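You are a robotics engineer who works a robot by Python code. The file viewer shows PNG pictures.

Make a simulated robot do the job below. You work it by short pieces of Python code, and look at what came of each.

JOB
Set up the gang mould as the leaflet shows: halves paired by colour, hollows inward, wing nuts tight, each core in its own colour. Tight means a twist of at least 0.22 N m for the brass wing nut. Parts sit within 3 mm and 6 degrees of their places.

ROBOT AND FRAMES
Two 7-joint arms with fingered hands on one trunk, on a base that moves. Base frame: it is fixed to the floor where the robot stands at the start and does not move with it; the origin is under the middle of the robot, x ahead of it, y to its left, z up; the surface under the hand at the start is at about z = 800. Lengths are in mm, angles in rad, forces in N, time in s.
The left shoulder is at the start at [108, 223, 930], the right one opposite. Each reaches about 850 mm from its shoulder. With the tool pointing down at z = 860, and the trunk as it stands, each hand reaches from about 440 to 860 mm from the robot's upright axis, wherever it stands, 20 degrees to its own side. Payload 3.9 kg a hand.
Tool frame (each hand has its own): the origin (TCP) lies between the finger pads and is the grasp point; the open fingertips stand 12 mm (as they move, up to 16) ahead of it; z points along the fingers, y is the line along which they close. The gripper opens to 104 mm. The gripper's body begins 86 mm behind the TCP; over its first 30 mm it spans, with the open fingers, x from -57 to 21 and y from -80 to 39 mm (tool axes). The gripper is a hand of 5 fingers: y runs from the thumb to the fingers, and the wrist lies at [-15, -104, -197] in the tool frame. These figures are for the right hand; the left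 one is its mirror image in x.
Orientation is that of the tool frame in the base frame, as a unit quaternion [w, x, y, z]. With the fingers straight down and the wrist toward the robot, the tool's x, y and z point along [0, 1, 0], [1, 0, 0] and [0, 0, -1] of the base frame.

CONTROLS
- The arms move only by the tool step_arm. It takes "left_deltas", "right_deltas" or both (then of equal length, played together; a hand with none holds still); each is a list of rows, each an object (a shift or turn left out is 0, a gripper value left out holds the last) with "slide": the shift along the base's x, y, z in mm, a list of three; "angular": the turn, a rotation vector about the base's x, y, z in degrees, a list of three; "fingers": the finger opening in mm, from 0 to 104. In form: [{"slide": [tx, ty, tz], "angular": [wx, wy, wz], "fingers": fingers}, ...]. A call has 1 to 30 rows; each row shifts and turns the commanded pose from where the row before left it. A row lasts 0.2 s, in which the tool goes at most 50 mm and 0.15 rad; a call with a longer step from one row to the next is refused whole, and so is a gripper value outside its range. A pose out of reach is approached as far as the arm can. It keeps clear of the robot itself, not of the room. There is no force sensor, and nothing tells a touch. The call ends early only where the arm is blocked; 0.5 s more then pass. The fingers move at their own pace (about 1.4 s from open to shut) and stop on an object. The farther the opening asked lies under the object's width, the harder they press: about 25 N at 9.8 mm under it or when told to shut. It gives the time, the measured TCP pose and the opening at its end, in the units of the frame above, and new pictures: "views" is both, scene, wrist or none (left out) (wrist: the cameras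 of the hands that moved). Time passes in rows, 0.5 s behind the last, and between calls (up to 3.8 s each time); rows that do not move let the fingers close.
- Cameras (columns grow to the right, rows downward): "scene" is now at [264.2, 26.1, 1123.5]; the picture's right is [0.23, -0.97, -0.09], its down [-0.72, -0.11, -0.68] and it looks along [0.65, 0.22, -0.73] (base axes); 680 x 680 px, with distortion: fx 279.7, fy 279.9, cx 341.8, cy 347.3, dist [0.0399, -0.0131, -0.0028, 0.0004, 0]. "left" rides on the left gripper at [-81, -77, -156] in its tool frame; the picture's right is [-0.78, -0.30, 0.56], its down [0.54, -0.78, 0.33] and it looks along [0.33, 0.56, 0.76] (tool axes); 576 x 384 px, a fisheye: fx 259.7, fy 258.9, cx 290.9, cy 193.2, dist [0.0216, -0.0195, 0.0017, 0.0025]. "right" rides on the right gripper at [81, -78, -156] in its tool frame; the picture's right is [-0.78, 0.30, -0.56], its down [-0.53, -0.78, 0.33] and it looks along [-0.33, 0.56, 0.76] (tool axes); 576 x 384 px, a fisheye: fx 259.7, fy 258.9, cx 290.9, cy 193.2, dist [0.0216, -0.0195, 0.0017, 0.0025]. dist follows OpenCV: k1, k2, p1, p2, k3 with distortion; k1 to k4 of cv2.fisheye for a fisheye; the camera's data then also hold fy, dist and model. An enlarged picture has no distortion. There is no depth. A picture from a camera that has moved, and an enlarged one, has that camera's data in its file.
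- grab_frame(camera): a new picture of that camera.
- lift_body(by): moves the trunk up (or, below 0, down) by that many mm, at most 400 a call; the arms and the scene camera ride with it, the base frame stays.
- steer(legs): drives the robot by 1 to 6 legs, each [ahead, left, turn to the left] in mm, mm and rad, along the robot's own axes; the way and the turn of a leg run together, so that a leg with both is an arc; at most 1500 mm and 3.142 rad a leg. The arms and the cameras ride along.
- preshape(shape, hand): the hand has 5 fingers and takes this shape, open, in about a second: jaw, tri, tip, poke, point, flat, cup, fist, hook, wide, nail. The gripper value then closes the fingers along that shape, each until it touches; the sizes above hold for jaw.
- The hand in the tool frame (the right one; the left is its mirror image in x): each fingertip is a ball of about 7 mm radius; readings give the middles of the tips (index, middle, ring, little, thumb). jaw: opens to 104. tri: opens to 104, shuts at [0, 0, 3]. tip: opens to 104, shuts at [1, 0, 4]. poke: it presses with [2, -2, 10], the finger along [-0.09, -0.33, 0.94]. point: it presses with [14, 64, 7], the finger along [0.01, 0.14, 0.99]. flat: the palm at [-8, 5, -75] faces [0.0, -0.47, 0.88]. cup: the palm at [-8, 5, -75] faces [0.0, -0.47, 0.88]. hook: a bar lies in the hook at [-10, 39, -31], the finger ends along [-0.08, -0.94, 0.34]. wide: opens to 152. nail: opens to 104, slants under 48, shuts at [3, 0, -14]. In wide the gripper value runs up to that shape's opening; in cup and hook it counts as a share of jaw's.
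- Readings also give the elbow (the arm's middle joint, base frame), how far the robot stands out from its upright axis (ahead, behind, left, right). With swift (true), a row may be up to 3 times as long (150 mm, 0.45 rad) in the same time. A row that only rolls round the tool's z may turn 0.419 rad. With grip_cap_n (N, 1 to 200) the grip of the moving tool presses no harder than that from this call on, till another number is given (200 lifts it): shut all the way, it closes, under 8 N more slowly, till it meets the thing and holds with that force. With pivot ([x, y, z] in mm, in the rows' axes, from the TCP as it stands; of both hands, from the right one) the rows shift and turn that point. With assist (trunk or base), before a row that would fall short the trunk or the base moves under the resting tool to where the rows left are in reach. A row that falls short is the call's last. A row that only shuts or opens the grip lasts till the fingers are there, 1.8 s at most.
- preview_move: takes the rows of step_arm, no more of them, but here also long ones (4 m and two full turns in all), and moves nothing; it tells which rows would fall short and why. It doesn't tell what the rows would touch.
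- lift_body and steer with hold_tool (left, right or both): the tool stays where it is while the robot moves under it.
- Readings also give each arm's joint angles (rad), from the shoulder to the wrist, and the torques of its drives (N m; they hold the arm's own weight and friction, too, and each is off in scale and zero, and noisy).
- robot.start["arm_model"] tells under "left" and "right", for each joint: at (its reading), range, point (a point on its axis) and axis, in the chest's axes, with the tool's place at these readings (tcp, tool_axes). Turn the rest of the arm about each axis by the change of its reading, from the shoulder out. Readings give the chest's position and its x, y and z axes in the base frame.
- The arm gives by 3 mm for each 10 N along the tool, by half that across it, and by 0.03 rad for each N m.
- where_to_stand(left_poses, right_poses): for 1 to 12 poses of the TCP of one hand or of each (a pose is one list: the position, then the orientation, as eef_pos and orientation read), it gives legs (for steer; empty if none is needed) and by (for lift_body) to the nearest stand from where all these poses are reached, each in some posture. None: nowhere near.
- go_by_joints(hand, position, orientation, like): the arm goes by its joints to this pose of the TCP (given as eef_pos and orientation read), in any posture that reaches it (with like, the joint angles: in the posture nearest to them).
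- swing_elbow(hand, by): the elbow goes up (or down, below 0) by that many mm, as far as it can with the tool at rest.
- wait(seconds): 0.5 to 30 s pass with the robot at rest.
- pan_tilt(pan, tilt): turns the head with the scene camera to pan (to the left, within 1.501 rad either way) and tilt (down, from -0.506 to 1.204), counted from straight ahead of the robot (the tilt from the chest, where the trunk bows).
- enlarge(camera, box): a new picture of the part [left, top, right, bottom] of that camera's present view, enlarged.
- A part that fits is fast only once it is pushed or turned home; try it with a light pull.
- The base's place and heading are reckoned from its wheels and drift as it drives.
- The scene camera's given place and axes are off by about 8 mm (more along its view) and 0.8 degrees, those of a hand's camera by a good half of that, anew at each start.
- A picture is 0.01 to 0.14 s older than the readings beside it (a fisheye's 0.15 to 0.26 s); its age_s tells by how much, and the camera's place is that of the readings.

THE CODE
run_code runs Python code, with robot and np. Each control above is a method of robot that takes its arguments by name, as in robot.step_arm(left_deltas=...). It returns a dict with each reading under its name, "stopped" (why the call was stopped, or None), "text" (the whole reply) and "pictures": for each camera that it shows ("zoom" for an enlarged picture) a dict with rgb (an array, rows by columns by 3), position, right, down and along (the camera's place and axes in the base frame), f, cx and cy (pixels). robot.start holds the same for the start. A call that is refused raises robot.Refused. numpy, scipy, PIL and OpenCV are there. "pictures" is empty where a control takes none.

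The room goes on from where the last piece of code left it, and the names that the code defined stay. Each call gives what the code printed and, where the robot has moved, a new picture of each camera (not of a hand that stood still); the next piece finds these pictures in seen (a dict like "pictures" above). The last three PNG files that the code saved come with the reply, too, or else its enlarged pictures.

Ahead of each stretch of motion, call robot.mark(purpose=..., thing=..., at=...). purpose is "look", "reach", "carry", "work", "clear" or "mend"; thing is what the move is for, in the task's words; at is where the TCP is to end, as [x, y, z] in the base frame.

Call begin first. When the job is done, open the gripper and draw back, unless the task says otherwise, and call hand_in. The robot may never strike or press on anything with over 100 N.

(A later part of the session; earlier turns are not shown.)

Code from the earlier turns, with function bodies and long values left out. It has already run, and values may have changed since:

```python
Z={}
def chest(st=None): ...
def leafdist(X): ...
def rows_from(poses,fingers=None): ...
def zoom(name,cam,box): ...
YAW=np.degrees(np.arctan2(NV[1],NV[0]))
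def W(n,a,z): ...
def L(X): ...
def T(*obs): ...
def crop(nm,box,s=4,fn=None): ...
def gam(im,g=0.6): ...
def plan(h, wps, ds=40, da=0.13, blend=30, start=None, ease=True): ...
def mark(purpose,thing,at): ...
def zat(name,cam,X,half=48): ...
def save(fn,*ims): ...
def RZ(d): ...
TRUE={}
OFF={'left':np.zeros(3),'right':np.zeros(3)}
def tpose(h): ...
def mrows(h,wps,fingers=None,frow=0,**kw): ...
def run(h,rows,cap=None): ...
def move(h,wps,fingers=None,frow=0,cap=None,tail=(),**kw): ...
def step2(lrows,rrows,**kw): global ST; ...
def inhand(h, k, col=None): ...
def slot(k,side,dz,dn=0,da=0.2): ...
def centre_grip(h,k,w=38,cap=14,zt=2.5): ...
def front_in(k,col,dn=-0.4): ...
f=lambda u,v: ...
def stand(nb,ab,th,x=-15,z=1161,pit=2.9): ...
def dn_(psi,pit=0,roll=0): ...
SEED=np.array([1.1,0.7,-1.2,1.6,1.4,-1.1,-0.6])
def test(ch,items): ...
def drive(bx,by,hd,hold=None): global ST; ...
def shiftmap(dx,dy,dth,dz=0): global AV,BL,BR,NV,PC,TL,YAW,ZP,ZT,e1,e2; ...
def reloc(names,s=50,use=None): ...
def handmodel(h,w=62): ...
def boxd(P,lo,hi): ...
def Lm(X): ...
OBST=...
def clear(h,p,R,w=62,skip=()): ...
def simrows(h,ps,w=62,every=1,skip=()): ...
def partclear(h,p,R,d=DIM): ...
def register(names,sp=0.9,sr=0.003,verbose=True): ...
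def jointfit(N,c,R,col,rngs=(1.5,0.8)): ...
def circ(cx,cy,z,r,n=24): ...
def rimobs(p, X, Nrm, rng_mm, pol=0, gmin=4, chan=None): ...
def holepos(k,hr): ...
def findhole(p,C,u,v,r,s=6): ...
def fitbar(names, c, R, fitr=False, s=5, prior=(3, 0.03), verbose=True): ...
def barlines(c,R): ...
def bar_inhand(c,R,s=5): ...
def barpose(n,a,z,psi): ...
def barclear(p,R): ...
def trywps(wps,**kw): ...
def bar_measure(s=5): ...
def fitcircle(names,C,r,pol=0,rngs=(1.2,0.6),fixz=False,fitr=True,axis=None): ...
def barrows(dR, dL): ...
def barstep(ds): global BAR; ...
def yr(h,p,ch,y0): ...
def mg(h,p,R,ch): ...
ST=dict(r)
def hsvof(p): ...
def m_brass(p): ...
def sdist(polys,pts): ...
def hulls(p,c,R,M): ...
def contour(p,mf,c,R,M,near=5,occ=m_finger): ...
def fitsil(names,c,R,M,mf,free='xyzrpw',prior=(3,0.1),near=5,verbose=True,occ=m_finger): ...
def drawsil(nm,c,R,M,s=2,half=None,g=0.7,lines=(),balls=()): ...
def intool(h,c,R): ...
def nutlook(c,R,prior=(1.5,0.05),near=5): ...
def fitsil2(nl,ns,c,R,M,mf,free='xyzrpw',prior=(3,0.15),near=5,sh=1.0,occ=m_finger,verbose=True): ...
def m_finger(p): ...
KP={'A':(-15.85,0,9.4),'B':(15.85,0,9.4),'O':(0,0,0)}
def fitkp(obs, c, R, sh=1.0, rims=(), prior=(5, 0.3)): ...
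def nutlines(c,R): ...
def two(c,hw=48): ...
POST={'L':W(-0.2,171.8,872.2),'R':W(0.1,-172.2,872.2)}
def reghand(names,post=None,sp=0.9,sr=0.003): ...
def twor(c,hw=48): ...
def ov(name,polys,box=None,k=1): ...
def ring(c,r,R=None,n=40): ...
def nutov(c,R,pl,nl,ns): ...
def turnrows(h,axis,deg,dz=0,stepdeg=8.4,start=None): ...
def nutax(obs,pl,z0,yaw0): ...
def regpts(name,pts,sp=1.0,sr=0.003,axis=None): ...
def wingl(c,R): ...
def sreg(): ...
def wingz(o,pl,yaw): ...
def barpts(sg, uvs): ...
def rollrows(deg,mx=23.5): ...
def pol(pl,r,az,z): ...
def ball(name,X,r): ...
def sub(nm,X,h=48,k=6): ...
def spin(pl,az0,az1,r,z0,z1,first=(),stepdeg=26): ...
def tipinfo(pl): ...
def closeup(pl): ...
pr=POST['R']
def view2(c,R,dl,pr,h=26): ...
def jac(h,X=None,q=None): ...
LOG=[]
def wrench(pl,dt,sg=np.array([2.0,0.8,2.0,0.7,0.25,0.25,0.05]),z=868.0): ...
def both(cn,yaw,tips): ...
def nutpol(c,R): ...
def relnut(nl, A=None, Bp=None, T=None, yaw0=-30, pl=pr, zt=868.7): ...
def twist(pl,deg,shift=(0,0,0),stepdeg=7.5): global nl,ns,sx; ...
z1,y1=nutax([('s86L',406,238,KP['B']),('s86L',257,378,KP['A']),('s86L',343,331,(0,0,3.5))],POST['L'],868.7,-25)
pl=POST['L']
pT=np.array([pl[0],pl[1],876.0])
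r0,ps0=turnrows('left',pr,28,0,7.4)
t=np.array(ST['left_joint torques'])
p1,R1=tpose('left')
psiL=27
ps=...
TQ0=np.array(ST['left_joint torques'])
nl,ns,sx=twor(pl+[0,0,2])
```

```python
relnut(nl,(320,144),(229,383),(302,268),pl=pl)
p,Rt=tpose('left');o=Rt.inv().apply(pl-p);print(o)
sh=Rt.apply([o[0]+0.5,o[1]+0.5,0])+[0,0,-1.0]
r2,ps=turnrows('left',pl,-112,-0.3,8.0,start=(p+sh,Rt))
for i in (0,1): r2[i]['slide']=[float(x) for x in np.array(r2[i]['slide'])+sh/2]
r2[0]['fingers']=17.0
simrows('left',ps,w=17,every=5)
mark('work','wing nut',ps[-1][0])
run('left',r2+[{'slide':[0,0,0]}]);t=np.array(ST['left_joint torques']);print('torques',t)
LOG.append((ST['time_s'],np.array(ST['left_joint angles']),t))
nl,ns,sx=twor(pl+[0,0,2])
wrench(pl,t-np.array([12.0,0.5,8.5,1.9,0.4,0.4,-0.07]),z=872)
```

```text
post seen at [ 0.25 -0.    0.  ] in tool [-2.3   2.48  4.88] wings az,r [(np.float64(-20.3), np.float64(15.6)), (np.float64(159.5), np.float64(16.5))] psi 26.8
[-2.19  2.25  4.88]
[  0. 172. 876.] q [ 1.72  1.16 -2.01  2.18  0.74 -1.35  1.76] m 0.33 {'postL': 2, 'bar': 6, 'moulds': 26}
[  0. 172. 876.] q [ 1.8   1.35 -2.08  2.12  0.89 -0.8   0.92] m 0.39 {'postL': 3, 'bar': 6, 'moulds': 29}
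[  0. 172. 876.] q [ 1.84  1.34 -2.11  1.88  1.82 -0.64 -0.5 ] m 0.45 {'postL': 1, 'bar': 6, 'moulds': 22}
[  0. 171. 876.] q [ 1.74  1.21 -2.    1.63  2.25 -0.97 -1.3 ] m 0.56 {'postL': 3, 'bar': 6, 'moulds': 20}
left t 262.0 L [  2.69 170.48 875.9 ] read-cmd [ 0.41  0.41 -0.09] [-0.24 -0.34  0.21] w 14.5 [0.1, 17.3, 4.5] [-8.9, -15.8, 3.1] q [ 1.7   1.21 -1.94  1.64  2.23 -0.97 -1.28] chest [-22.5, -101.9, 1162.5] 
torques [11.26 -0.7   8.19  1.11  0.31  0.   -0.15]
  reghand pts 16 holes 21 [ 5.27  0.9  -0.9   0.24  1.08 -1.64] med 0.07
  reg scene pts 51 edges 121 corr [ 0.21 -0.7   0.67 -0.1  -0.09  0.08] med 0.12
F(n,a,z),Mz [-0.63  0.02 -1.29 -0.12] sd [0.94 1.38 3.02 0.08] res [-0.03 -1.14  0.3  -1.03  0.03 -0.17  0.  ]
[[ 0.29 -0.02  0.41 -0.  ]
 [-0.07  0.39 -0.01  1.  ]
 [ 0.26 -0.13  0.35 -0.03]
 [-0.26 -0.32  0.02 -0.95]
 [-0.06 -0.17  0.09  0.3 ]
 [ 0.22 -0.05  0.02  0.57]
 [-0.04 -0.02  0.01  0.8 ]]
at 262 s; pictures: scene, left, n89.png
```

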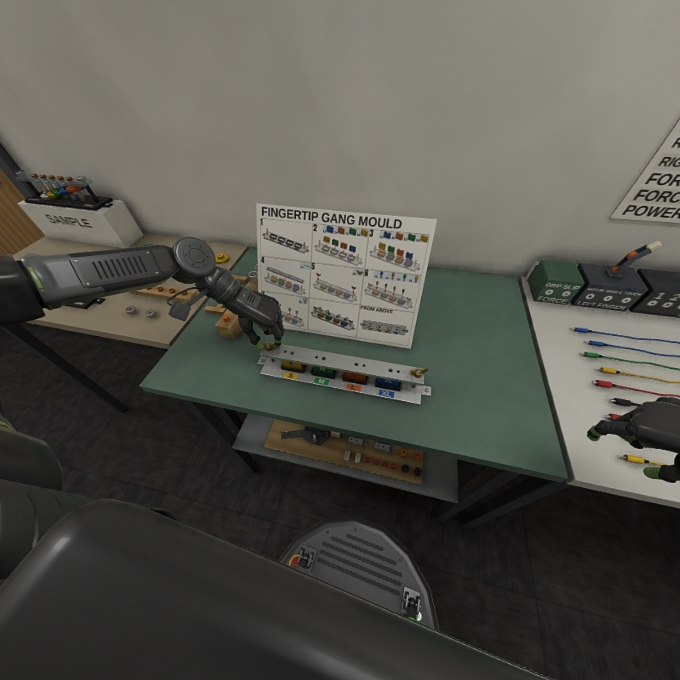

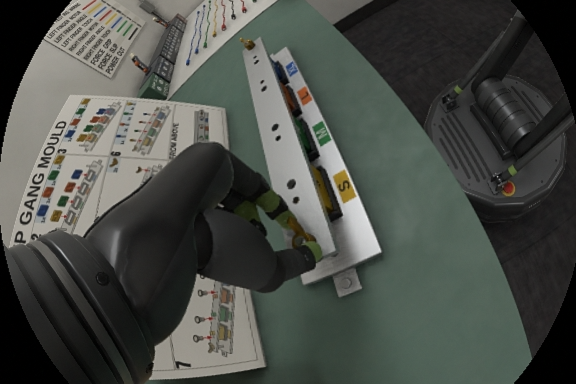

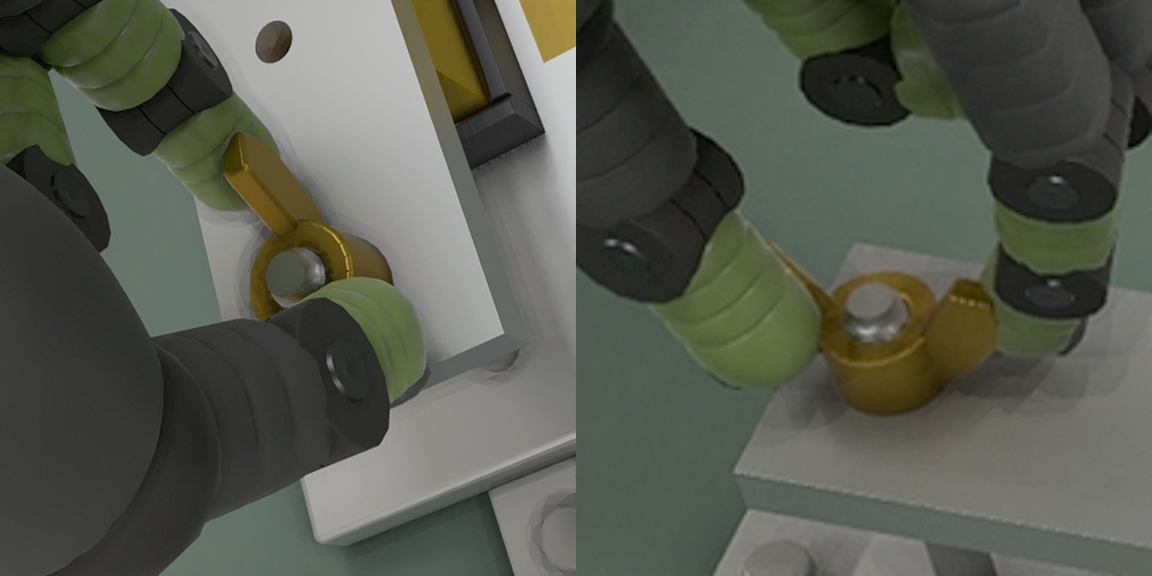

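```python
relnut(nl,(234,155),None,(289,274),pl=pl)
def avgtq(n=4):
    global ST
    T=[]
    for i in range(n):
        r=robot.wait(seconds=0.5);ST=dict(r);T.append(r['left_joint torques'])
    T=np.array(T);print('mean',T.mean(0).round(3),'sd',T.std(0,ddof=1).round(3),ST['left_fingertips'][0],ST['left_fingertips'][4]);return T.mean(0)
TA=avgtq(3)
wrench(pl,TA-np.array([12.0,0.5,8.5,1.9,0.4,0.4,-0.08]),z=872)
```

```text
post seen at [-0.35  0.14  0.  ] in tool [-2.32 -0.76  4.52] wings az,r [(np.float64(-89.1), np.float64(16.1))] psi -84.9
mean [11.   -0.21  8.19  0.7   0.19 -0.02 -0.19] sd [0.13 0.51 0.05 0.12 0.01 0.02 0.01] [0.1, 17.3, 4.5] [-8.9, -15.8, 3.1]
F(n,a,z),Mz [-0.53  1.09 -0.89 -0.13] sd [0.94 1.38 3.02 0.08] res [-0.46 -1.05  0.28 -1.09  0.06 -0.16  0.  ]
[[ 0.29 -0.02  0.41 -0.  ]
 [-0.07  0.39 -0.01  1.  ]
 [ 0.26 -0.13  0.35 -0.03]
 [-0.26 -0.32  0.02 -0.95]
 [-0.06 -0.17  0.09  0.3 ]
 [ 0.22 -0.05  0.02  0.57]
 [-0.04 -0.02  0.01  0.8 ]]
at 264 s; pictures: scene
```

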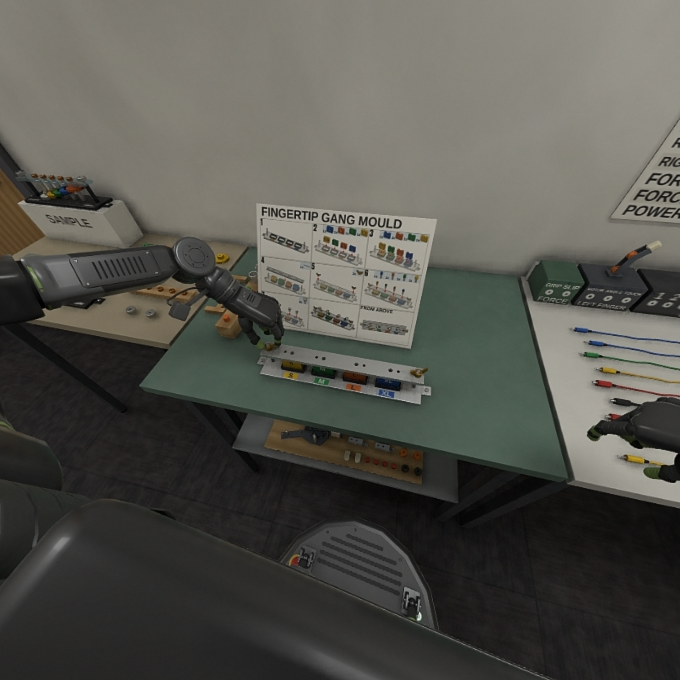

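```python
TRUE.pop('left',None);OFF['left']=np.array([0.4,0.2,0.0])
p,Rt=tpose('left');print('post in cmd tool',Rt.inv().apply(pl-p))
twist(pl,-36,(-1.0,-1.0,0),7.2)
t=np.array(ST['left_joint torques'])
wrench(pl,t-np.array([13.0,0.5,8.5,1.5,0.45,0.15,-0.08]),z=872)
```

```text
post in cmd tool [-2.76 -1.77  3.79]
left t 265.2 L [ -4.59 173.13 874.6 ] read-cmd [-4.61  3.89 -1.39] [-0.1   0.4  -0.35] w 16.7 [-0.6, 15.3, 3.7] [-8.8, -11.9, 2.1] q [ 1.67  1.02 -1.93  1.4   2.32 -1.39 -1.84] chest [-24.7, -100.2, 1161.0] 
torques [16.25 -3.79 12.92 -2.01  0.56  1.51 -0.5 ] d [ 5.53 -2.74  4.37 -3.15  1.27  1.58 -0.49]
  reghand pts 0 holes 2 [-0.16  1.42  0.13  0.23  0.02  0.1 ] med 0.06
  reg scene pts 48 edges 120 corr [ 0.21 -0.62  0.5  -0.15 -0.07  0.12] med 0.1
F(n,a,z),Mz [ 8.87 -1.6   4.67 -0.15] sd [1.08 1.2  2.73 0.07] res [-1.22 -2.9   0.68 -1.96 -0.11 -0.33  0.01]
[[ 0.28 -0.02  0.41 -0.  ]
 [-0.07  0.4  -0.01  1.  ]
 [ 0.23 -0.18  0.3  -0.03]
 [-0.24 -0.26  0.   -0.95]
 [-0.06 -0.19  0.1   0.3 ]
 [ 0.21 -0.07 -0.04  0.58]
 [-0.04  0.01  0.01  0.8 ]]
at 265 s; pictures: scene, left, n90.png
```

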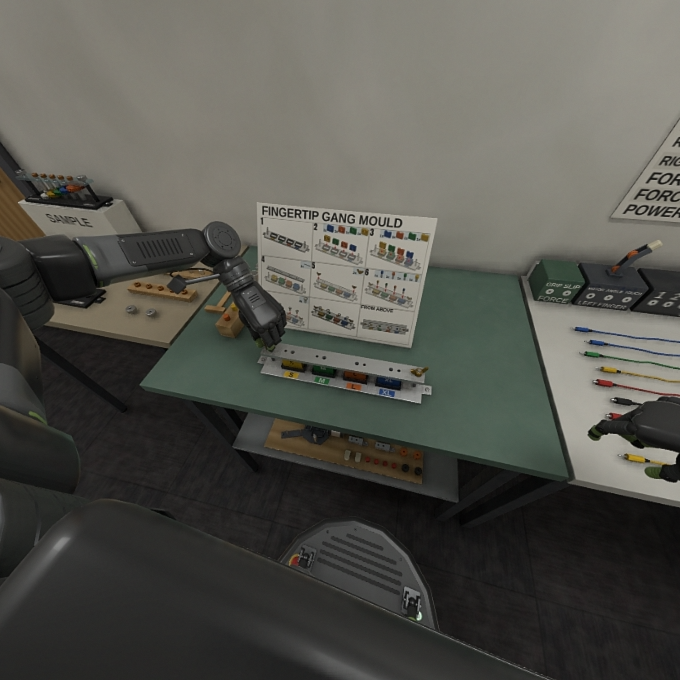

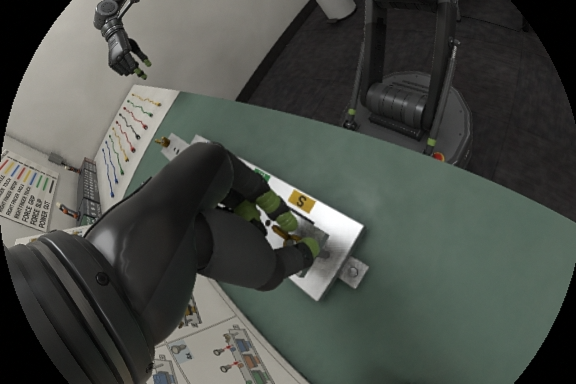

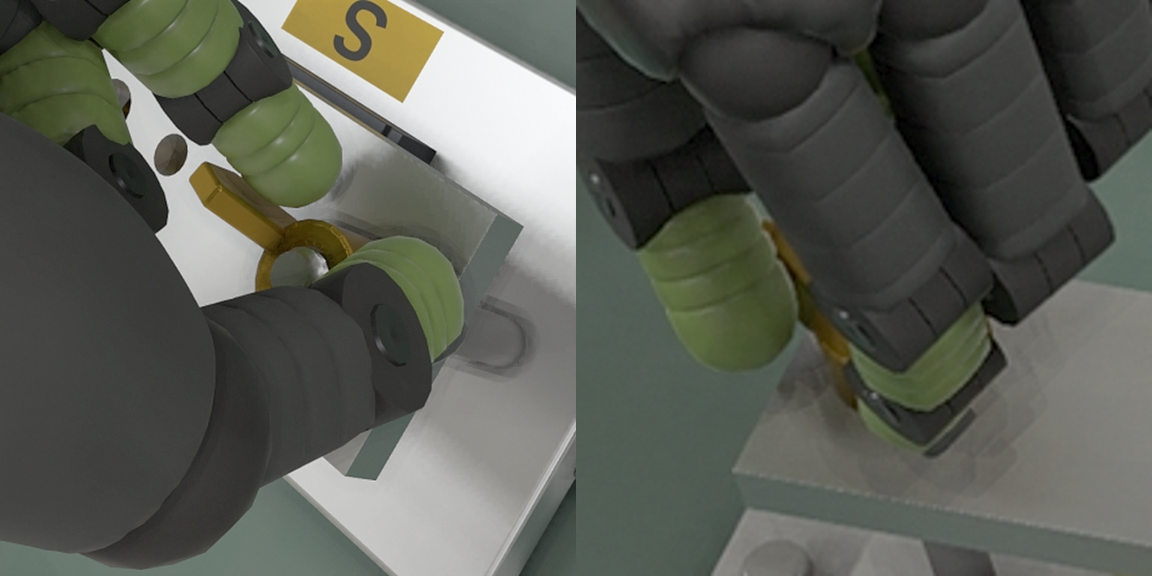

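```python
regpts(nl,barpts(1,[(497,213),(345,476),(523,227),(376,479)])+[(171,154,W(-0.9,130.6,858.7))],axis=pl)
relnut(nl,(204,181),None,(295,272),pl=pl)
p,Rt=tpose('left');print(L(p)-L(pl))
zat('l90b','left',pl,26);zat('s90b','scene',pl,16)
save('v.png',gam(Z['l90b']['rgb'],0.7),gam(Z['s90b']['rgb'],0.7))
```

```text
regpts [ 0.11  0.92  0.12  0.6  -0.32 -0.22] lag deg -0.1 res [ 0.4  0.5 -0.6 -1.1  1.  -0.7 -0.3  0.7 -0.3  0.7]
true [ -5.27 173.66 874.46] [-5.21  4.5  -1.54]
post seen at [-0.68 -0.01  0.  ] in tool [ 4.73 -0.7   2.23] wings az,r [(np.float64(-101.7), np.float64(16.7))] psi -121.4
[-5.07  1.86  2.26]
at 265 s; pictures: v.png
```

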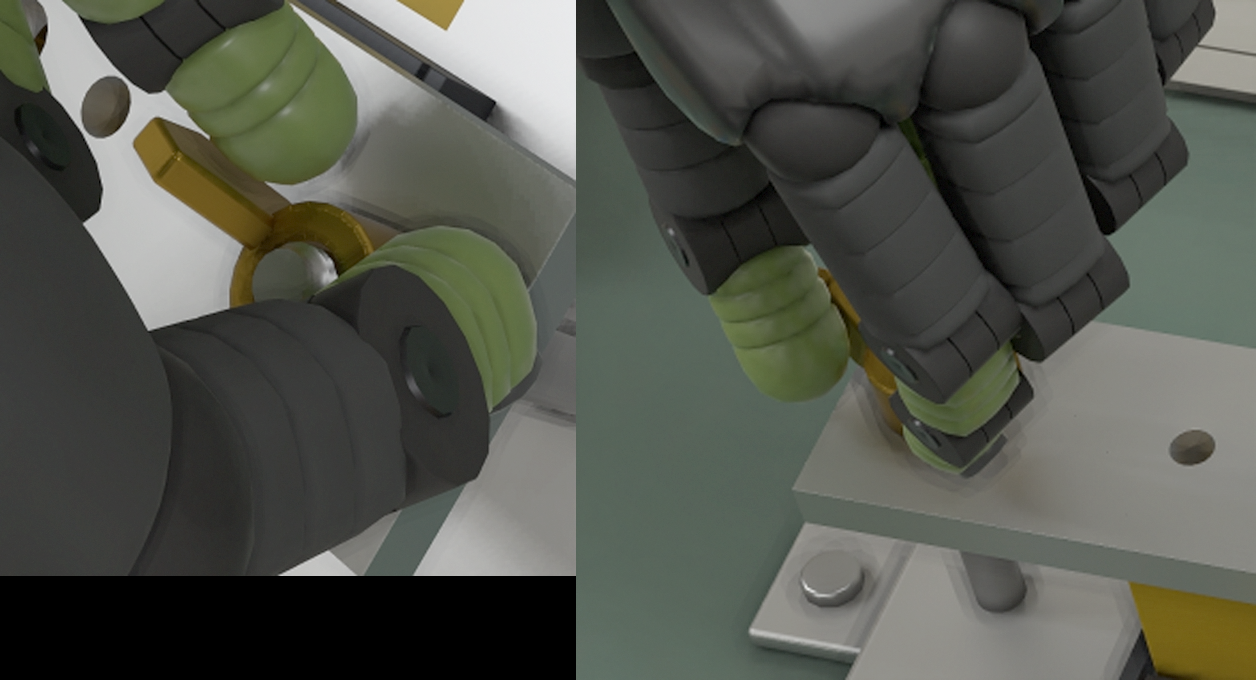

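```python
TRUE.pop('left',None);OFF['left']=np.array([0.4,0.2,-0.3])
p,Rt=tpose('left');print(L(p)-L(pl))
p1=np.array([pl[0],pl[1],875.6]);psi0=27-112-36
rows=rows_from([(p,Rt),((p+p1)/2,Rt),(p1,dn_(psi0))]);rows[0]['fingers']=48.0
rows+=[{'slide':[0,0,0]}]+rollrows(64,20)+[{'fingers':12.0}]
mark('work','wing nut',p1)
run('left',rows);TQ0=avgtq(1);LOG.append((ST['time_s'],np.array(ST['left_joint angles']),TQ0))
nl,ns,sx=twor(pl+[0,0,2]);print(L(tpose('left')[0])-L(pl),OFF['left'])
```

```text
[ 1.11 -1.57  3.49]
left t 269.5 L [ -0.71 171.59 876.3 ] read-cmd [-0.14  0.07  0.4 ] [-0.06 -0.25 -0.57] w 12.3 [-0.6, 11.6, 3.4] [-0.9, -13.2, 1.3] q [ 1.83  1.33 -2.09  1.85  1.92 -0.68 -0.64] chest [-24.1, -102.3, 1160.4] 
numpy/_core/_methods.py:222: RuntimeWarning: Degrees of freedom <= 0 for slice
  ret = _var(a, axis=axis, dtype=dtype, out=out, ddof=ddof,
numpy/_core/_methods.py:211: RuntimeWarning: invalid value encountered in divide
  ret = um.true_divide(
mean [ 8.61 -1.51  7.22  0.09  0.09  0.1  -0.07] sd [nan nan nan nan nan nan nan] [-0.6, 11.6, 3.4] [-0.7, -12.9, 2.4]
  reghand pts 34 holes 16 [ 0.83  1.06 -1.66 -0.61  0.62 -1.73] med 0.08
  reg scene pts 51 edges 121 corr [ 0.21 -0.67  0.55 -0.14 -0.06  0.06] med 0.1
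[-1.12  0.89  5.33] [-0.58  1.25  1.63]
at 270 s; pictures: scene, left, n91.png
```

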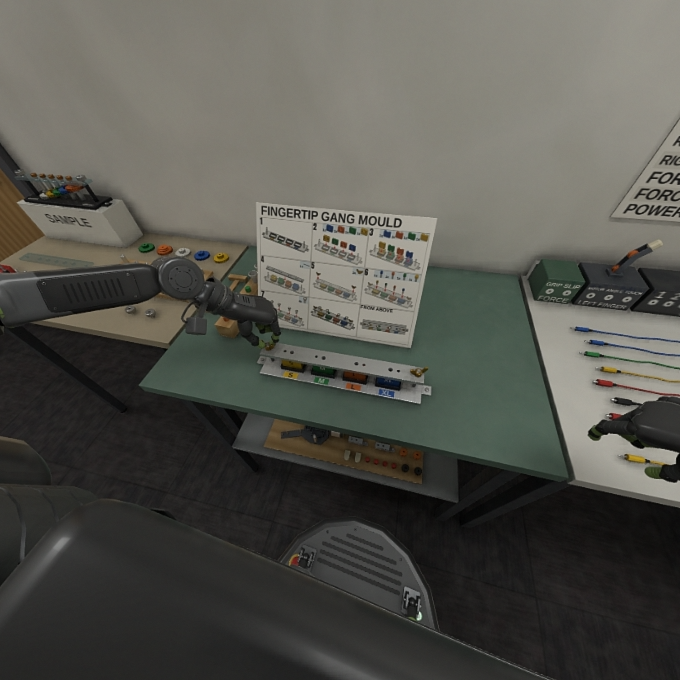

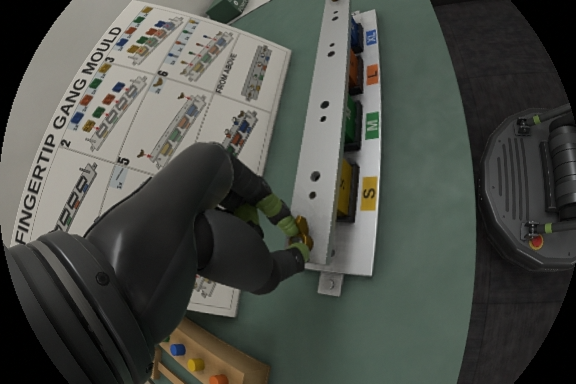

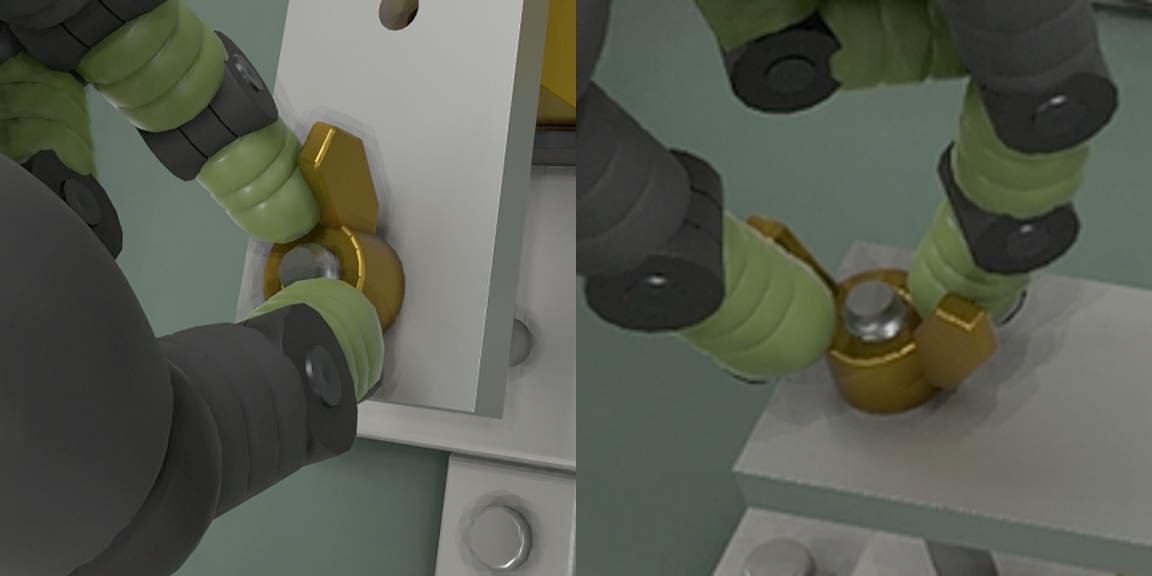

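```python
relnut(nl,(317,144),None,(299,265),pl=pl)
twist(pl,-52,(0.3,0.3,1.5),7.0)
t=np.array(ST['left_joint torques'])
wrench(pl,t-np.array([12.5,-0.5,8.3,0.8,0.45,0.25,-0.08]),z=872)
```

```text
post seen at [ 0.1  -0.55  0.  ] in tool [0.25 1.86 5.34] wings az,r [(np.float64(-104.7), np.float64(15.4))] psi -57.5
left t 272.3 L [  5.07 172.16 874.2 ] read-cmd [ 4.33 -0.18 -0.2 ] [-0.39 -0.61  0.82] w 14.0 [0.3, 13.7, 3.8] [-11.3, -11.3, 1.9] q [ 1.7   1.08 -1.95  1.47  2.33 -1.24 -1.67] chest [-21.6, -102.1, 1157.4] 
torques [ 9.05  0.65  3.72  2.56  0.08 -1.43 -0.13] d [ 0.44  2.16 -3.5   2.47 -0.01 -1.53 -0.06]
  reghand pts 3 holes 7 [ 5.37 -0.8   0.6   0.17 -0.1  -0.33] med 0.08
  reg scene pts 45 edges 120 corr [ 0.13 -0.68  0.49 -0.16 -0.06  0.05] med 0.09
F(n,a,z),Mz [-7.14  1.52 -4.22 -0.33] sd [0.99 1.28 2.75 0.07] res [ 0.29  0.4  -1.31  0.1   0.07  0.04 -0.  ]
[[ 0.28 -0.02  0.4  -0.  ]
 [-0.07  0.39 -0.01  1.  ]
 [ 0.24 -0.17  0.31 -0.04]
 [-0.25 -0.28  0.01 -0.95]
 [-0.05 -0.19  0.1   0.3 ]
 [ 0.21 -0.06 -0.02  0.6 ]
 [-0.04 -0.    0.01  0.8 ]]
at 272 s; pictures: scene, left, n92.png
```

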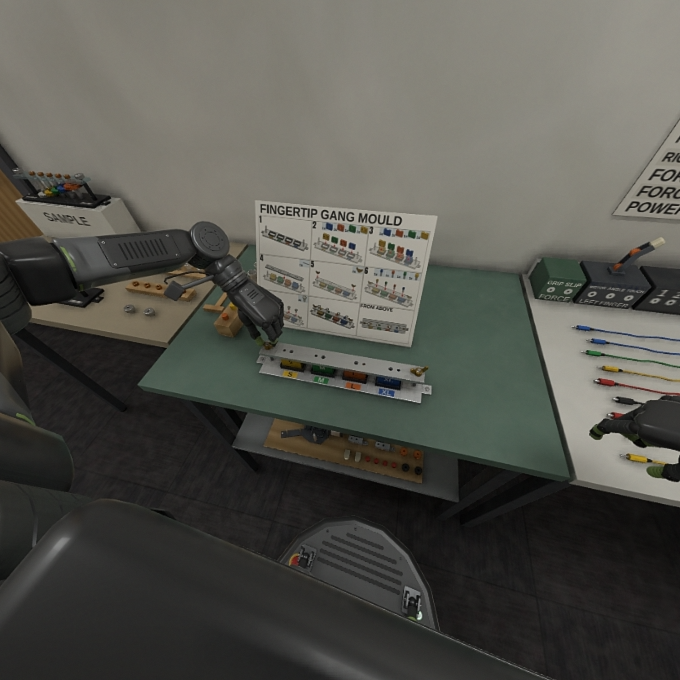

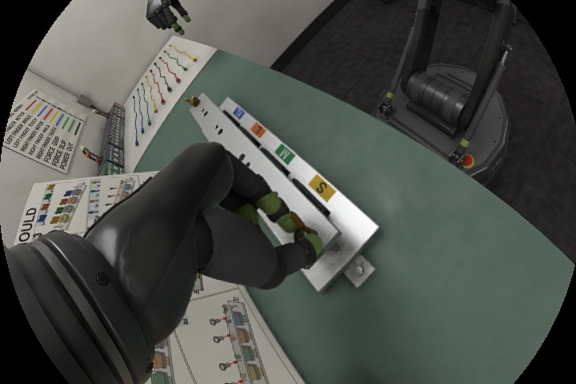

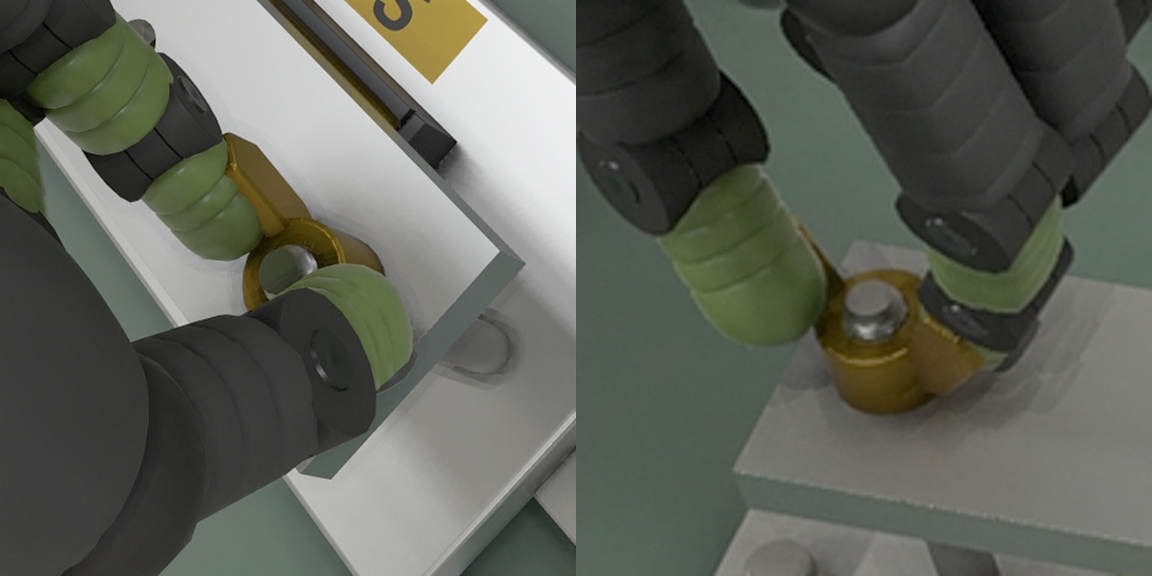

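```python
relnut(nl,(226,152),None,(282,272),pl=pl)
zat('s92R','scene',pr,20);zat('s92L','scene',pl,20)
save('v.png',ov('s92L',nutpol(np.array([pl[0],pl[1],868.4]),RZ(YAW-112))),ov('s92R',nutpol(np.array([pr[0],pr[1],868.4]),RZ(YAW-64))))
```

```text
post seen at [-0.03 -2.34  0.  ] in tool [-3.57  3.44  2.44] wings az,r [(np.float64(-112.7), np.float64(16.2))] psi -108.4
at 272 s; pictures: v.png
```

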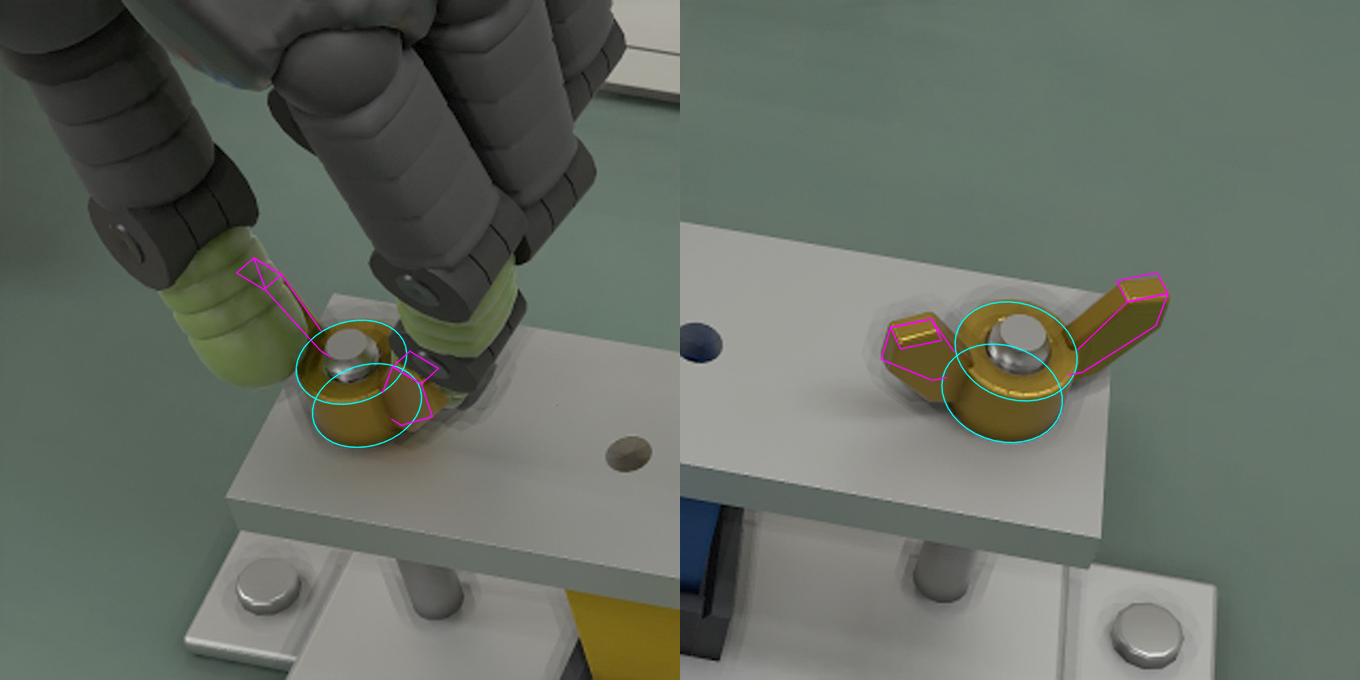

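```python
TRUE.pop('left',None);OFF['left']=np.array([-0.3,0.8,0.5])
twist(pl,-9,(0,0,0),4.5)
t=np.array(ST['left_joint torques'])
wrench(pl,t-np.array([13,-0.5,8.3,0.8,0.45,0.2,-0.08]),z=872)
```

```text
left t 273.4 L [  5.1  169.23 875.2 ] read-cmd [ 3.85 -2.98  0.8 ] [-0.54 -0.55  1.  ] w 13.1 [-0.4, 13.1, 4.3] [-12.7, -11.0, 2.0] q [ 1.69  1.03 -1.93  1.42  2.32 -1.34 -1.78] chest [-21.1, -102.5, 1157.4] 
torques [ 8.6   1.05  2.3   2.79 -0.06 -1.87 -0.08] d [-0.01  2.56 -4.92  2.7  -0.15 -1.97 -0.01]
  reghand pts 3 holes 3 [ 1.44 -2.39  0.82 -0.16 -0.21 -0.33] med 0.07
  reg scene pts 45 edges 118 corr [ 0.26 -0.7   0.45 -0.17 -0.08  0.11] med 0.1
F(n,a,z),Mz [-9.19  2.31 -5.59 -0.39] sd [1.07 1.21 2.75 0.08] res [ 0.5   0.39 -1.8   0.04  0.08  0.04 -0.  ]
[[ 0.28 -0.02  0.4  -0.  ]
 [-0.07  0.39 -0.01  1.  ]
 [ 0.23 -0.18  0.3  -0.03]
 [-0.24 -0.26  0.   -0.95]
 [-0.06 -0.19  0.1   0.29]
 [ 0.21 -0.07 -0.04  0.59]
 [-0.04  0.    0.01  0.8 ]]
at 273 s; pictures: scene, left, n93.png
```

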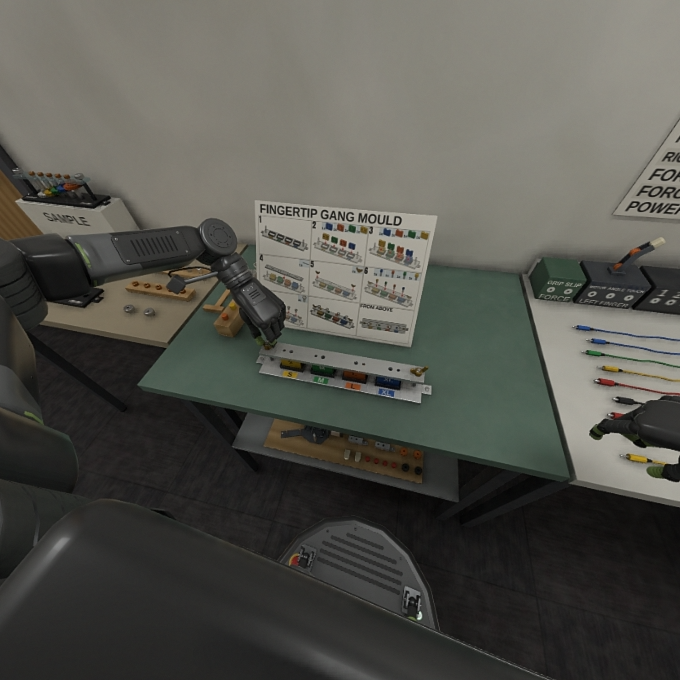

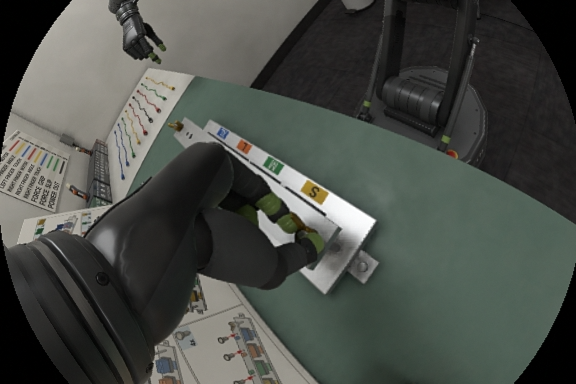

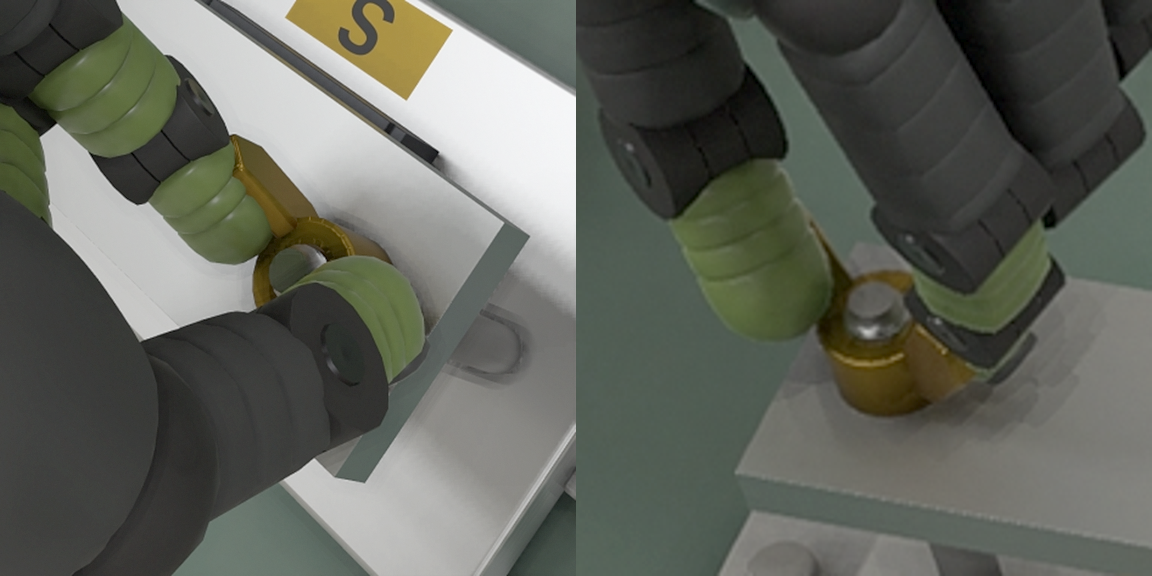

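```python
zoom('lf6','scene',[362,262,426,312]);zoom('lf7','scene',[256,290,312,336]);zoom('lf8','scene',[305,296,420,346])
save('v.png',gam(Z['lf6']['rgb'],0.7),gam(Z['lf7']['rgb'],0.7))
save('w.png',gam(Z['lf8']['rgb'],0.7))
print(OBST)
```

```text
{'rack': ([54, 288, 790], [377, 348, 842]), 'fun': ([226, 296, 840], [372, 331, 876]), 'cores': ([68, 310, 840], [202, 330, 859]), 'moulds': ([-17, -139, 800], [17, 139, 851]), 'postL': ([-4, 168, 800], [4, 176, 872]), 'postR': ([-4, -176, 800], [4, -168, 872]), 'wall': ([462, -900, 0], [600, 900, 2000]), 'guss': ([200, -70, 800], [302, 175, 1000]), 'table': ([-130, -500, 700], [470, 455, 800.6]), 'bar': ([-20, -186, 850], [20, 186, 859])}
at 273 s; pictures: v.png, w.png
```

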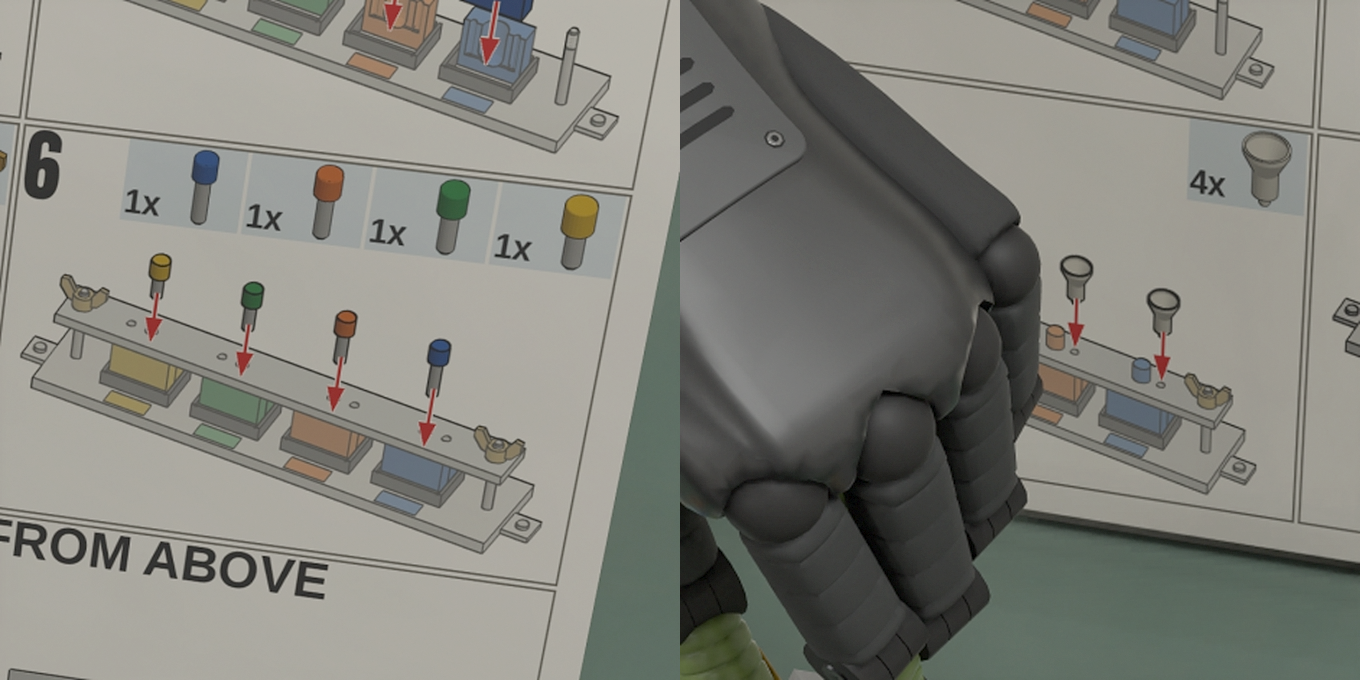

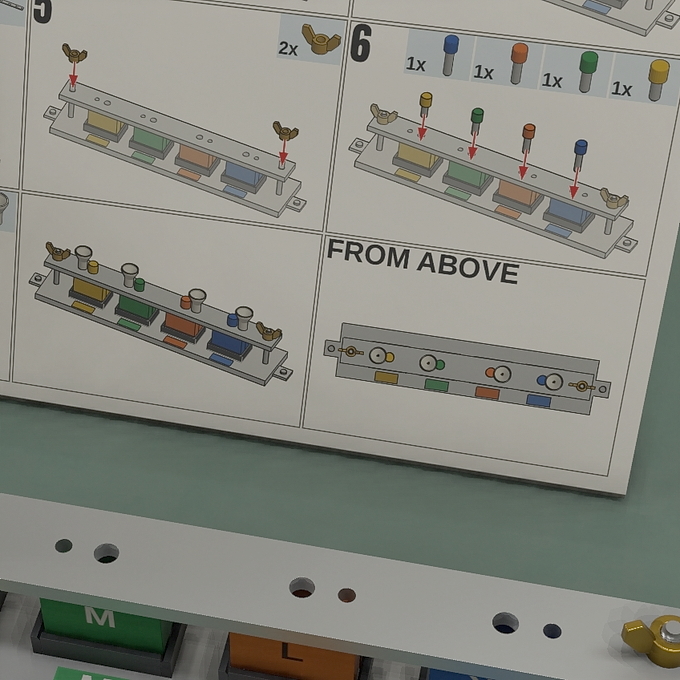

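```python
CORE={'orange':(75.5,323),'yellow':(115,321.3),'blue':(154.5,319.5),'green':(194.7,317.5)}
FUN=[(240,316.4),(278.6,314),(318.3,313),(357.7,311.5)]
ch=chest();print(L(ch[0]),L(Z[ns]['position']),SEED)
camoff=ch[1].T@(Z[ns]['position']-ch[0]);print(camoff)
def vis(cam,X):
    ts=np.linspace(0,1,300)[:,None];return leafdist(cam+(X-cam)*ts).min()
items=[('c1',(75.5,323,856),-60),('c1up',(75.5,323,915),-60),('f4',(357.7,311.5,872),-70),('f4up',(357.7,345,915),-70),('via',(40,300,925),-65),('via2',(15,200,925),-65),('S',(0,130,890),-65),('Sup',(0,130,920),-65),('M',(0,38,875),-70),('XL',(0,-131,890),-90),('XLup',(0,-114,915),-90)]
for nb in (-379,-400):
  for ab in (60,100,150):
    for th in (-15,-25,-35,-47):
        c_=stand(nb,ab,th);cam=c_[0]+c_[1]@camoff
        m=[mg('left',p,dn_(psi),c_) for _,p,psi in items]
        print(nb,ab,th,'min',min(m),m,'vis f4,f2',round(vis(cam,W(357.7,311.5,875))),round(vis(cam,W(278,314,875))))
```

```text
[-468.12 -111.29 1157.4 ] [-353.93  -95.98 1353.  ] [ 1.1  0.7 -1.2  1.6  1.4 -1.1 -0.6]
[101.87  24.59 201.37]
-379 60 -15 min -34 [np.float64(0.55), np.float64(0.5), -31, -34, np.float64(0.37), np.float64(0.19), np.float64(0.16), np.float64(0.14), np.float64(0.3), np.float64(0.72), np.float64(0.71)] vis f4,f2 0 13
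-379 60 -25 min -3 [np.float64(0.46), np.float64(0.41), np.float64(0.28), -3, np.float64(0.28), np.float64(0.08), np.float64(0.04), np.float64(0.02), np.float64(0.16), np.float64(0.62), np.float64(0.56)] vis f4,f2 0 11
-379 60 -35 min -45 [np.float64(0.41), np.float64(0.34), np.float64(0.66), np.float64(0.56), np.float64(0.23), -4, -32, -45, np.float64(0.04), np.float64(0.47), np.float64(0.41)] vis f4,f2 1 9
-379 60 -47 min -99 [np.float64(0.31), np.float64(0.0), np.float64(0.31), np.float64(0.43), -18, -31, -83, -99, -46, np.float64(0.3), np.float64(0.24)] vis f4,f2 0 7
-379 100 -15 min -26 [np.float64(0.49), np.float64(0.44), -26, -24, np.float64(0.32), np.float64(0.18), np.float64(0.19), np.float64(0.17), np.float64(0.36), np.float64(0.6), np.float64(0.65)] vis f4,f2 2 19
-379 100 -25 min 0.04 [np.float64(0.39), np.float64(0.34), np.float64(0.48), np.float64(0.43), np.float64(0.22), np.float64(0.06), np.float64(0.06), np.float64(0.04), np.float64(0.23), np.float64(0.74), np.float64(0.67)] vis f4,f2 0 17
-379 100 -35 min -37 [np.float64(0.33), np.float64(0.28), np.float64(0.72), np.float64(0.62), np.float64(0.15), -19, -25, -37, np.float64(0.1), np.float64(0.58), np.float64(0.52)] vis f4,f2 1 15
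-379 100 -47 min -104 [np.float64(0.3), np.float64(0.06), np.float64(0.4), np.float64(0.49), np.float64(0.01), -60, -88, -104, -21, np.float64(0.4), np.float64(0.34)] vis f4,f2 0 12
-379 150 -15 min -21 [np.float64(0.45), np.float64(0.4), -21, -19, np.float64(0.28), np.float64(0.2), np.float64(0.25), np.float64(0.23), np.float64(0.47), np.float64(0.45), np.float64(0.5)] vis f4,f2 13 27
-379 150 -25 min 0.07 [np.float64(0.34), np.float64(0.28), np.float64(0.6), np.float64(0.59), np.float64(0.17), np.float64(0.07), np.float64(0.12), np.float64(0.1), np.float64(0.33), np.float64(0.66), np.float64(0.71)] vis f4,f2 9 24
-379 150 -35 min -20 [np.float64(0.26), np.float64(0.2), np.float64(0.77), np.float64(0.69), np.float64(0.08), -20, -3, -13, np.float64(0.19), np.float64(0.75), np.float64(0.67)] vis f4,f2 6 22
-379 150 -47 min -83 [np.float64(0.21), np.float64(0.15), np.float64(0.55), np.float64(0.56), np.float64(0.03), -77, -69, -83, np.float64(0.04), np.float64(0.56), np.float64(0.49)] vis f4,f2 2 19
-400 60 -15 min -56 [np.float64(0.62), np.float64(0.58), -53, -56, np.float64(0.45), np.float64(0.26), np.float64(0.24), np.float64(0.21), np.float64(0.37), np.float64(0.71), np.float64(0.77)] vis f4,f2 1 14
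-400 60 -25 min -26 [np.float64(0.53), np.float64(0.48), -21, -26, np.float64(0.35), np.float64(0.15), np.float64(0.11), np.float64(0.09), np.float64(0.23), np.float64(0.68), np.float64(0.62)] vis f4,f2 1 12
-400 60 -35 min -11 [np.float64(0.47), np.float64(0.41), np.float64(0.38), np.float64(0.15), np.float64(0.29), np.float64(0.06), np.float64(0.0), -11, np.float64(0.1), np.float64(0.53), np.float64(0.46)] vis f4,f2 1 10
-400 60 -47 min -61 [np.float64(0.14), np.float64(0.06), np.float64(0.62), np.float64(0.55), -2, np.float64(0.0), -47, -61, -15, np.float64(0.35), np.float64(0.29)] vis f4,f2 1 8
-400 100 -15 min -50 [np.float64(0.57), np.float64(0.52), -50, -46, np.float64(0.4), np.float64(0.26), np.float64(0.26), np.float64(0.24), np.float64(0.43), np.float64(0.6), np.float64(0.65)] vis f4,f2 3 20
-400 100 -25 min -14 [np.float64(0.47), np.float64(0.42), -11, -14, np.float64(0.29), np.float64(0.13), np.float64(0.13), np.float64(0.11), np.float64(0.29), np.float64(0.8), np.float64(0.73)] vis f4,f2 1 18
-400 100 -35 min -6 [np.float64(0.4), np.float64(0.35), np.float64(0.56), np.float64(0.5), np.float64(0.22), np.float64(0.03), np.float64(0.01), -6, np.float64(0.16), np.float64(0.64), np.float64(0.57)] vis f4,f2 1 15
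-400 100 -47 min -66 [np.float64(0.32), np.float64(0.12), np.float64(0.63), np.float64(0.56), np.float64(0.07), -25, -52, -66, np.float64(0.01), np.float64(0.46), np.float64(0.39)] vis f4,f2 1 13
-400 150 -15 min -44 [np.float64(0.52), np.float64(0.48), -44, -42, np.float64(0.36), np.float64(0.28), np.float64(0.32), np.float64(0.3), np.float64(0.53), np.float64(0.44), np.float64(0.5)] vis f4,f2 14 27
-400 150 -25 min 0.12 [np.float64(0.41), np.float64(0.36), np.float64(0.13), np.float64(0.12), np.float64(0.24), np.float64(0.14), np.float64(0.19), np.float64(0.16), np.float64(0.39), np.float64(0.66), np.float64(0.72)] vis f4,f2 10 25
-400 150 -35 min 0.03 [np.float64(0.32), np.float64(0.27), np.float64(0.68), np.float64(0.64), np.float64(0.15), np.float64(0.03), np.float64(0.06), np.float64(0.03), np.float64(0.25), np.float64(0.8), np.float64(0.73)] vis f4,f2 7 23
-400 150 -47 min -50 [np.float64(0.27), np.float64(0.22), np.float64(0.78), np.float64(0.65), np.float64(0.1), -41, -37, -50, np.float64(0.09), np.float64(0.61), np.float64(0.54)] vis f4,f2 3 20
at 273 s; pictures: none, as the robot has not moved
```

```python
best=[]
for nb in (-379,-390):
  for ab in (150,175,200):
    for th in (-20,-24,-28):
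        c_=stand(nb,ab,th);cam=c_[0]+c_[1]@camoff
        m=[float(mg('left',p,dn_(psi),c_)) for _,p,psi in items]
        print(nb,ab,th,'min',min(m),m,'vis',round(vis(cam,W(357.7,311.5,875))))
seenp=set()
for k,v in Z.items():
    if v['cam']=='scene':
        t=tuple((L(v['position'])/25).round()*25)
        if t not in seenp:seenp.add(t);print(k,L(v['position']).round())
r=robot.grab_frame(camera='scene');r2=robot.grab_frame(camera='left')
```

```text
-379 150 -20 min 0.14 [0.39, 0.34, 0.32, 0.33, 0.22, 0.14, 0.19, 0.16, 0.4, 0.55, 0.61] vis 11
-379 150 -24 min 0.08 [0.35, 0.29, 0.55, 0.55, 0.18, 0.08, 0.13, 0.11, 0.34, 0.64, 0.69] vis 10
-379 150 -28 min 0.04 [0.31, 0.26, 0.7, 0.65, 0.14, 0.04, 0.08, 0.06, 0.29, 0.72, 0.78] vis 8
-379 175 -20 min 0.16 [0.37, 0.32, 0.37, 0.41, 0.21, 0.16, 0.23, 0.21, 0.46, 0.48, 0.53] vis 16
-379 175 -24 min 0.1 [0.33, 0.28, 0.59, 0.6, 0.17, 0.1, 0.17, 0.15, 0.4, 0.56, 0.62] vis 15
-379 175 -28 min 0.05 [0.29, 0.23, 0.73, 0.67, 0.12, 0.05, 0.12, 0.1, 0.35, 0.65, 0.7] vis 14
-379 200 -20 min 0.18 [0.36, 0.31, 0.39, 0.45, 0.21, 0.18, 0.27, 0.25, 0.52, 0.4, 0.46] vis 22
-379 200 -24 min 0.13 [0.32, 0.26, 0.6, 0.64, 0.16, 0.13, 0.22, 0.2, 0.47, 0.49, 0.54] vis 21
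-379 200 -28 min 0.08 [0.27, 0.22, 0.75, 0.7, 0.11, 0.08, 0.17, 0.14, 0.41, 0.57, 0.63] vis 19
-390 150 -20 min -21.0 [0.43, 0.38, -12.0, -21.0, 0.26, 0.17, 0.22, 0.2, 0.43, 0.55, 0.61] vis 11
-390 150 -24 min 0.12 [0.38, 0.33, 0.37, 0.37, 0.22, 0.12, 0.17, 0.15, 0.37, 0.64, 0.69] vis 10
-390 150 -28 min 0.07 [0.35, 0.29, 0.57, 0.57, 0.18, 0.07, 0.11, 0.09, 0.32, 0.73, 0.78] vis 9
-390 175 -20 min -8.0 [0.41, 0.36, -7.0, -8.0, 0.25, 0.19, 0.26, 0.24, 0.49, 0.48, 0.53] vis 17
-390 175 -24 min 0.14 [0.37, 0.31, 0.42, 0.44, 0.2, 0.14, 0.21, 0.18, 0.43, 0.56, 0.62] vis 15
-390 175 -28 min 0.09 [0.33, 0.27, 0.61, 0.62, 0.16, 0.09, 0.15, 0.13, 0.38, 0.65, 0.71] vis 14
-390 200 -20 min -5.0 [0.4, 0.35, -5.0, 0.05, 0.25, 0.22, 0.31, 0.29, 0.55, 0.4, 0.46] vis 22
-390 200 -24 min 0.17 [0.35, 0.3, 0.44, 0.49, 0.2, 0.17, 0.25, 0.23, 0.5, 0.49, 0.54] vis 21
-390 200 -28 min 0.11 [0.31, 0.26, 0.63, 0.65, 0.15, 0.11, 0.2, 0.18, 0.44, 0.58, 0.63] vis 19
s_left [-205.   58. 1124.]
b [-207.   -1. 1114.]
s2_parts [-240.  105. 1136.]
s3_plate [-228.  -57. 1141.]
s6_left [-365.   15. 1355.]
s40_a [-289.  131. 1350.]
s52_a [-357.  -95. 1356.]
at 273 s; pictures: none, as the robot has not moved
```

```python
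Z['g_s']=dict(r['pictures']['scene'],cam='scene');Z['g_l']=dict(r2['pictures']['left'],cam='left')
save('v.png',crop(gam(Z['g_s']['rgb'],0.5),(120,380,600,680),2),crop(gam(Z['g_l']['rgb'],0.5),(320,0,576,256),3))
X,e=T(('g_s',298,562),('g_l',452,156));print(L(X),e)
```

```text
[-362.28   68.81  253.8 ] [5.5, 5.5]
at 273 s; pictures: v.png
```

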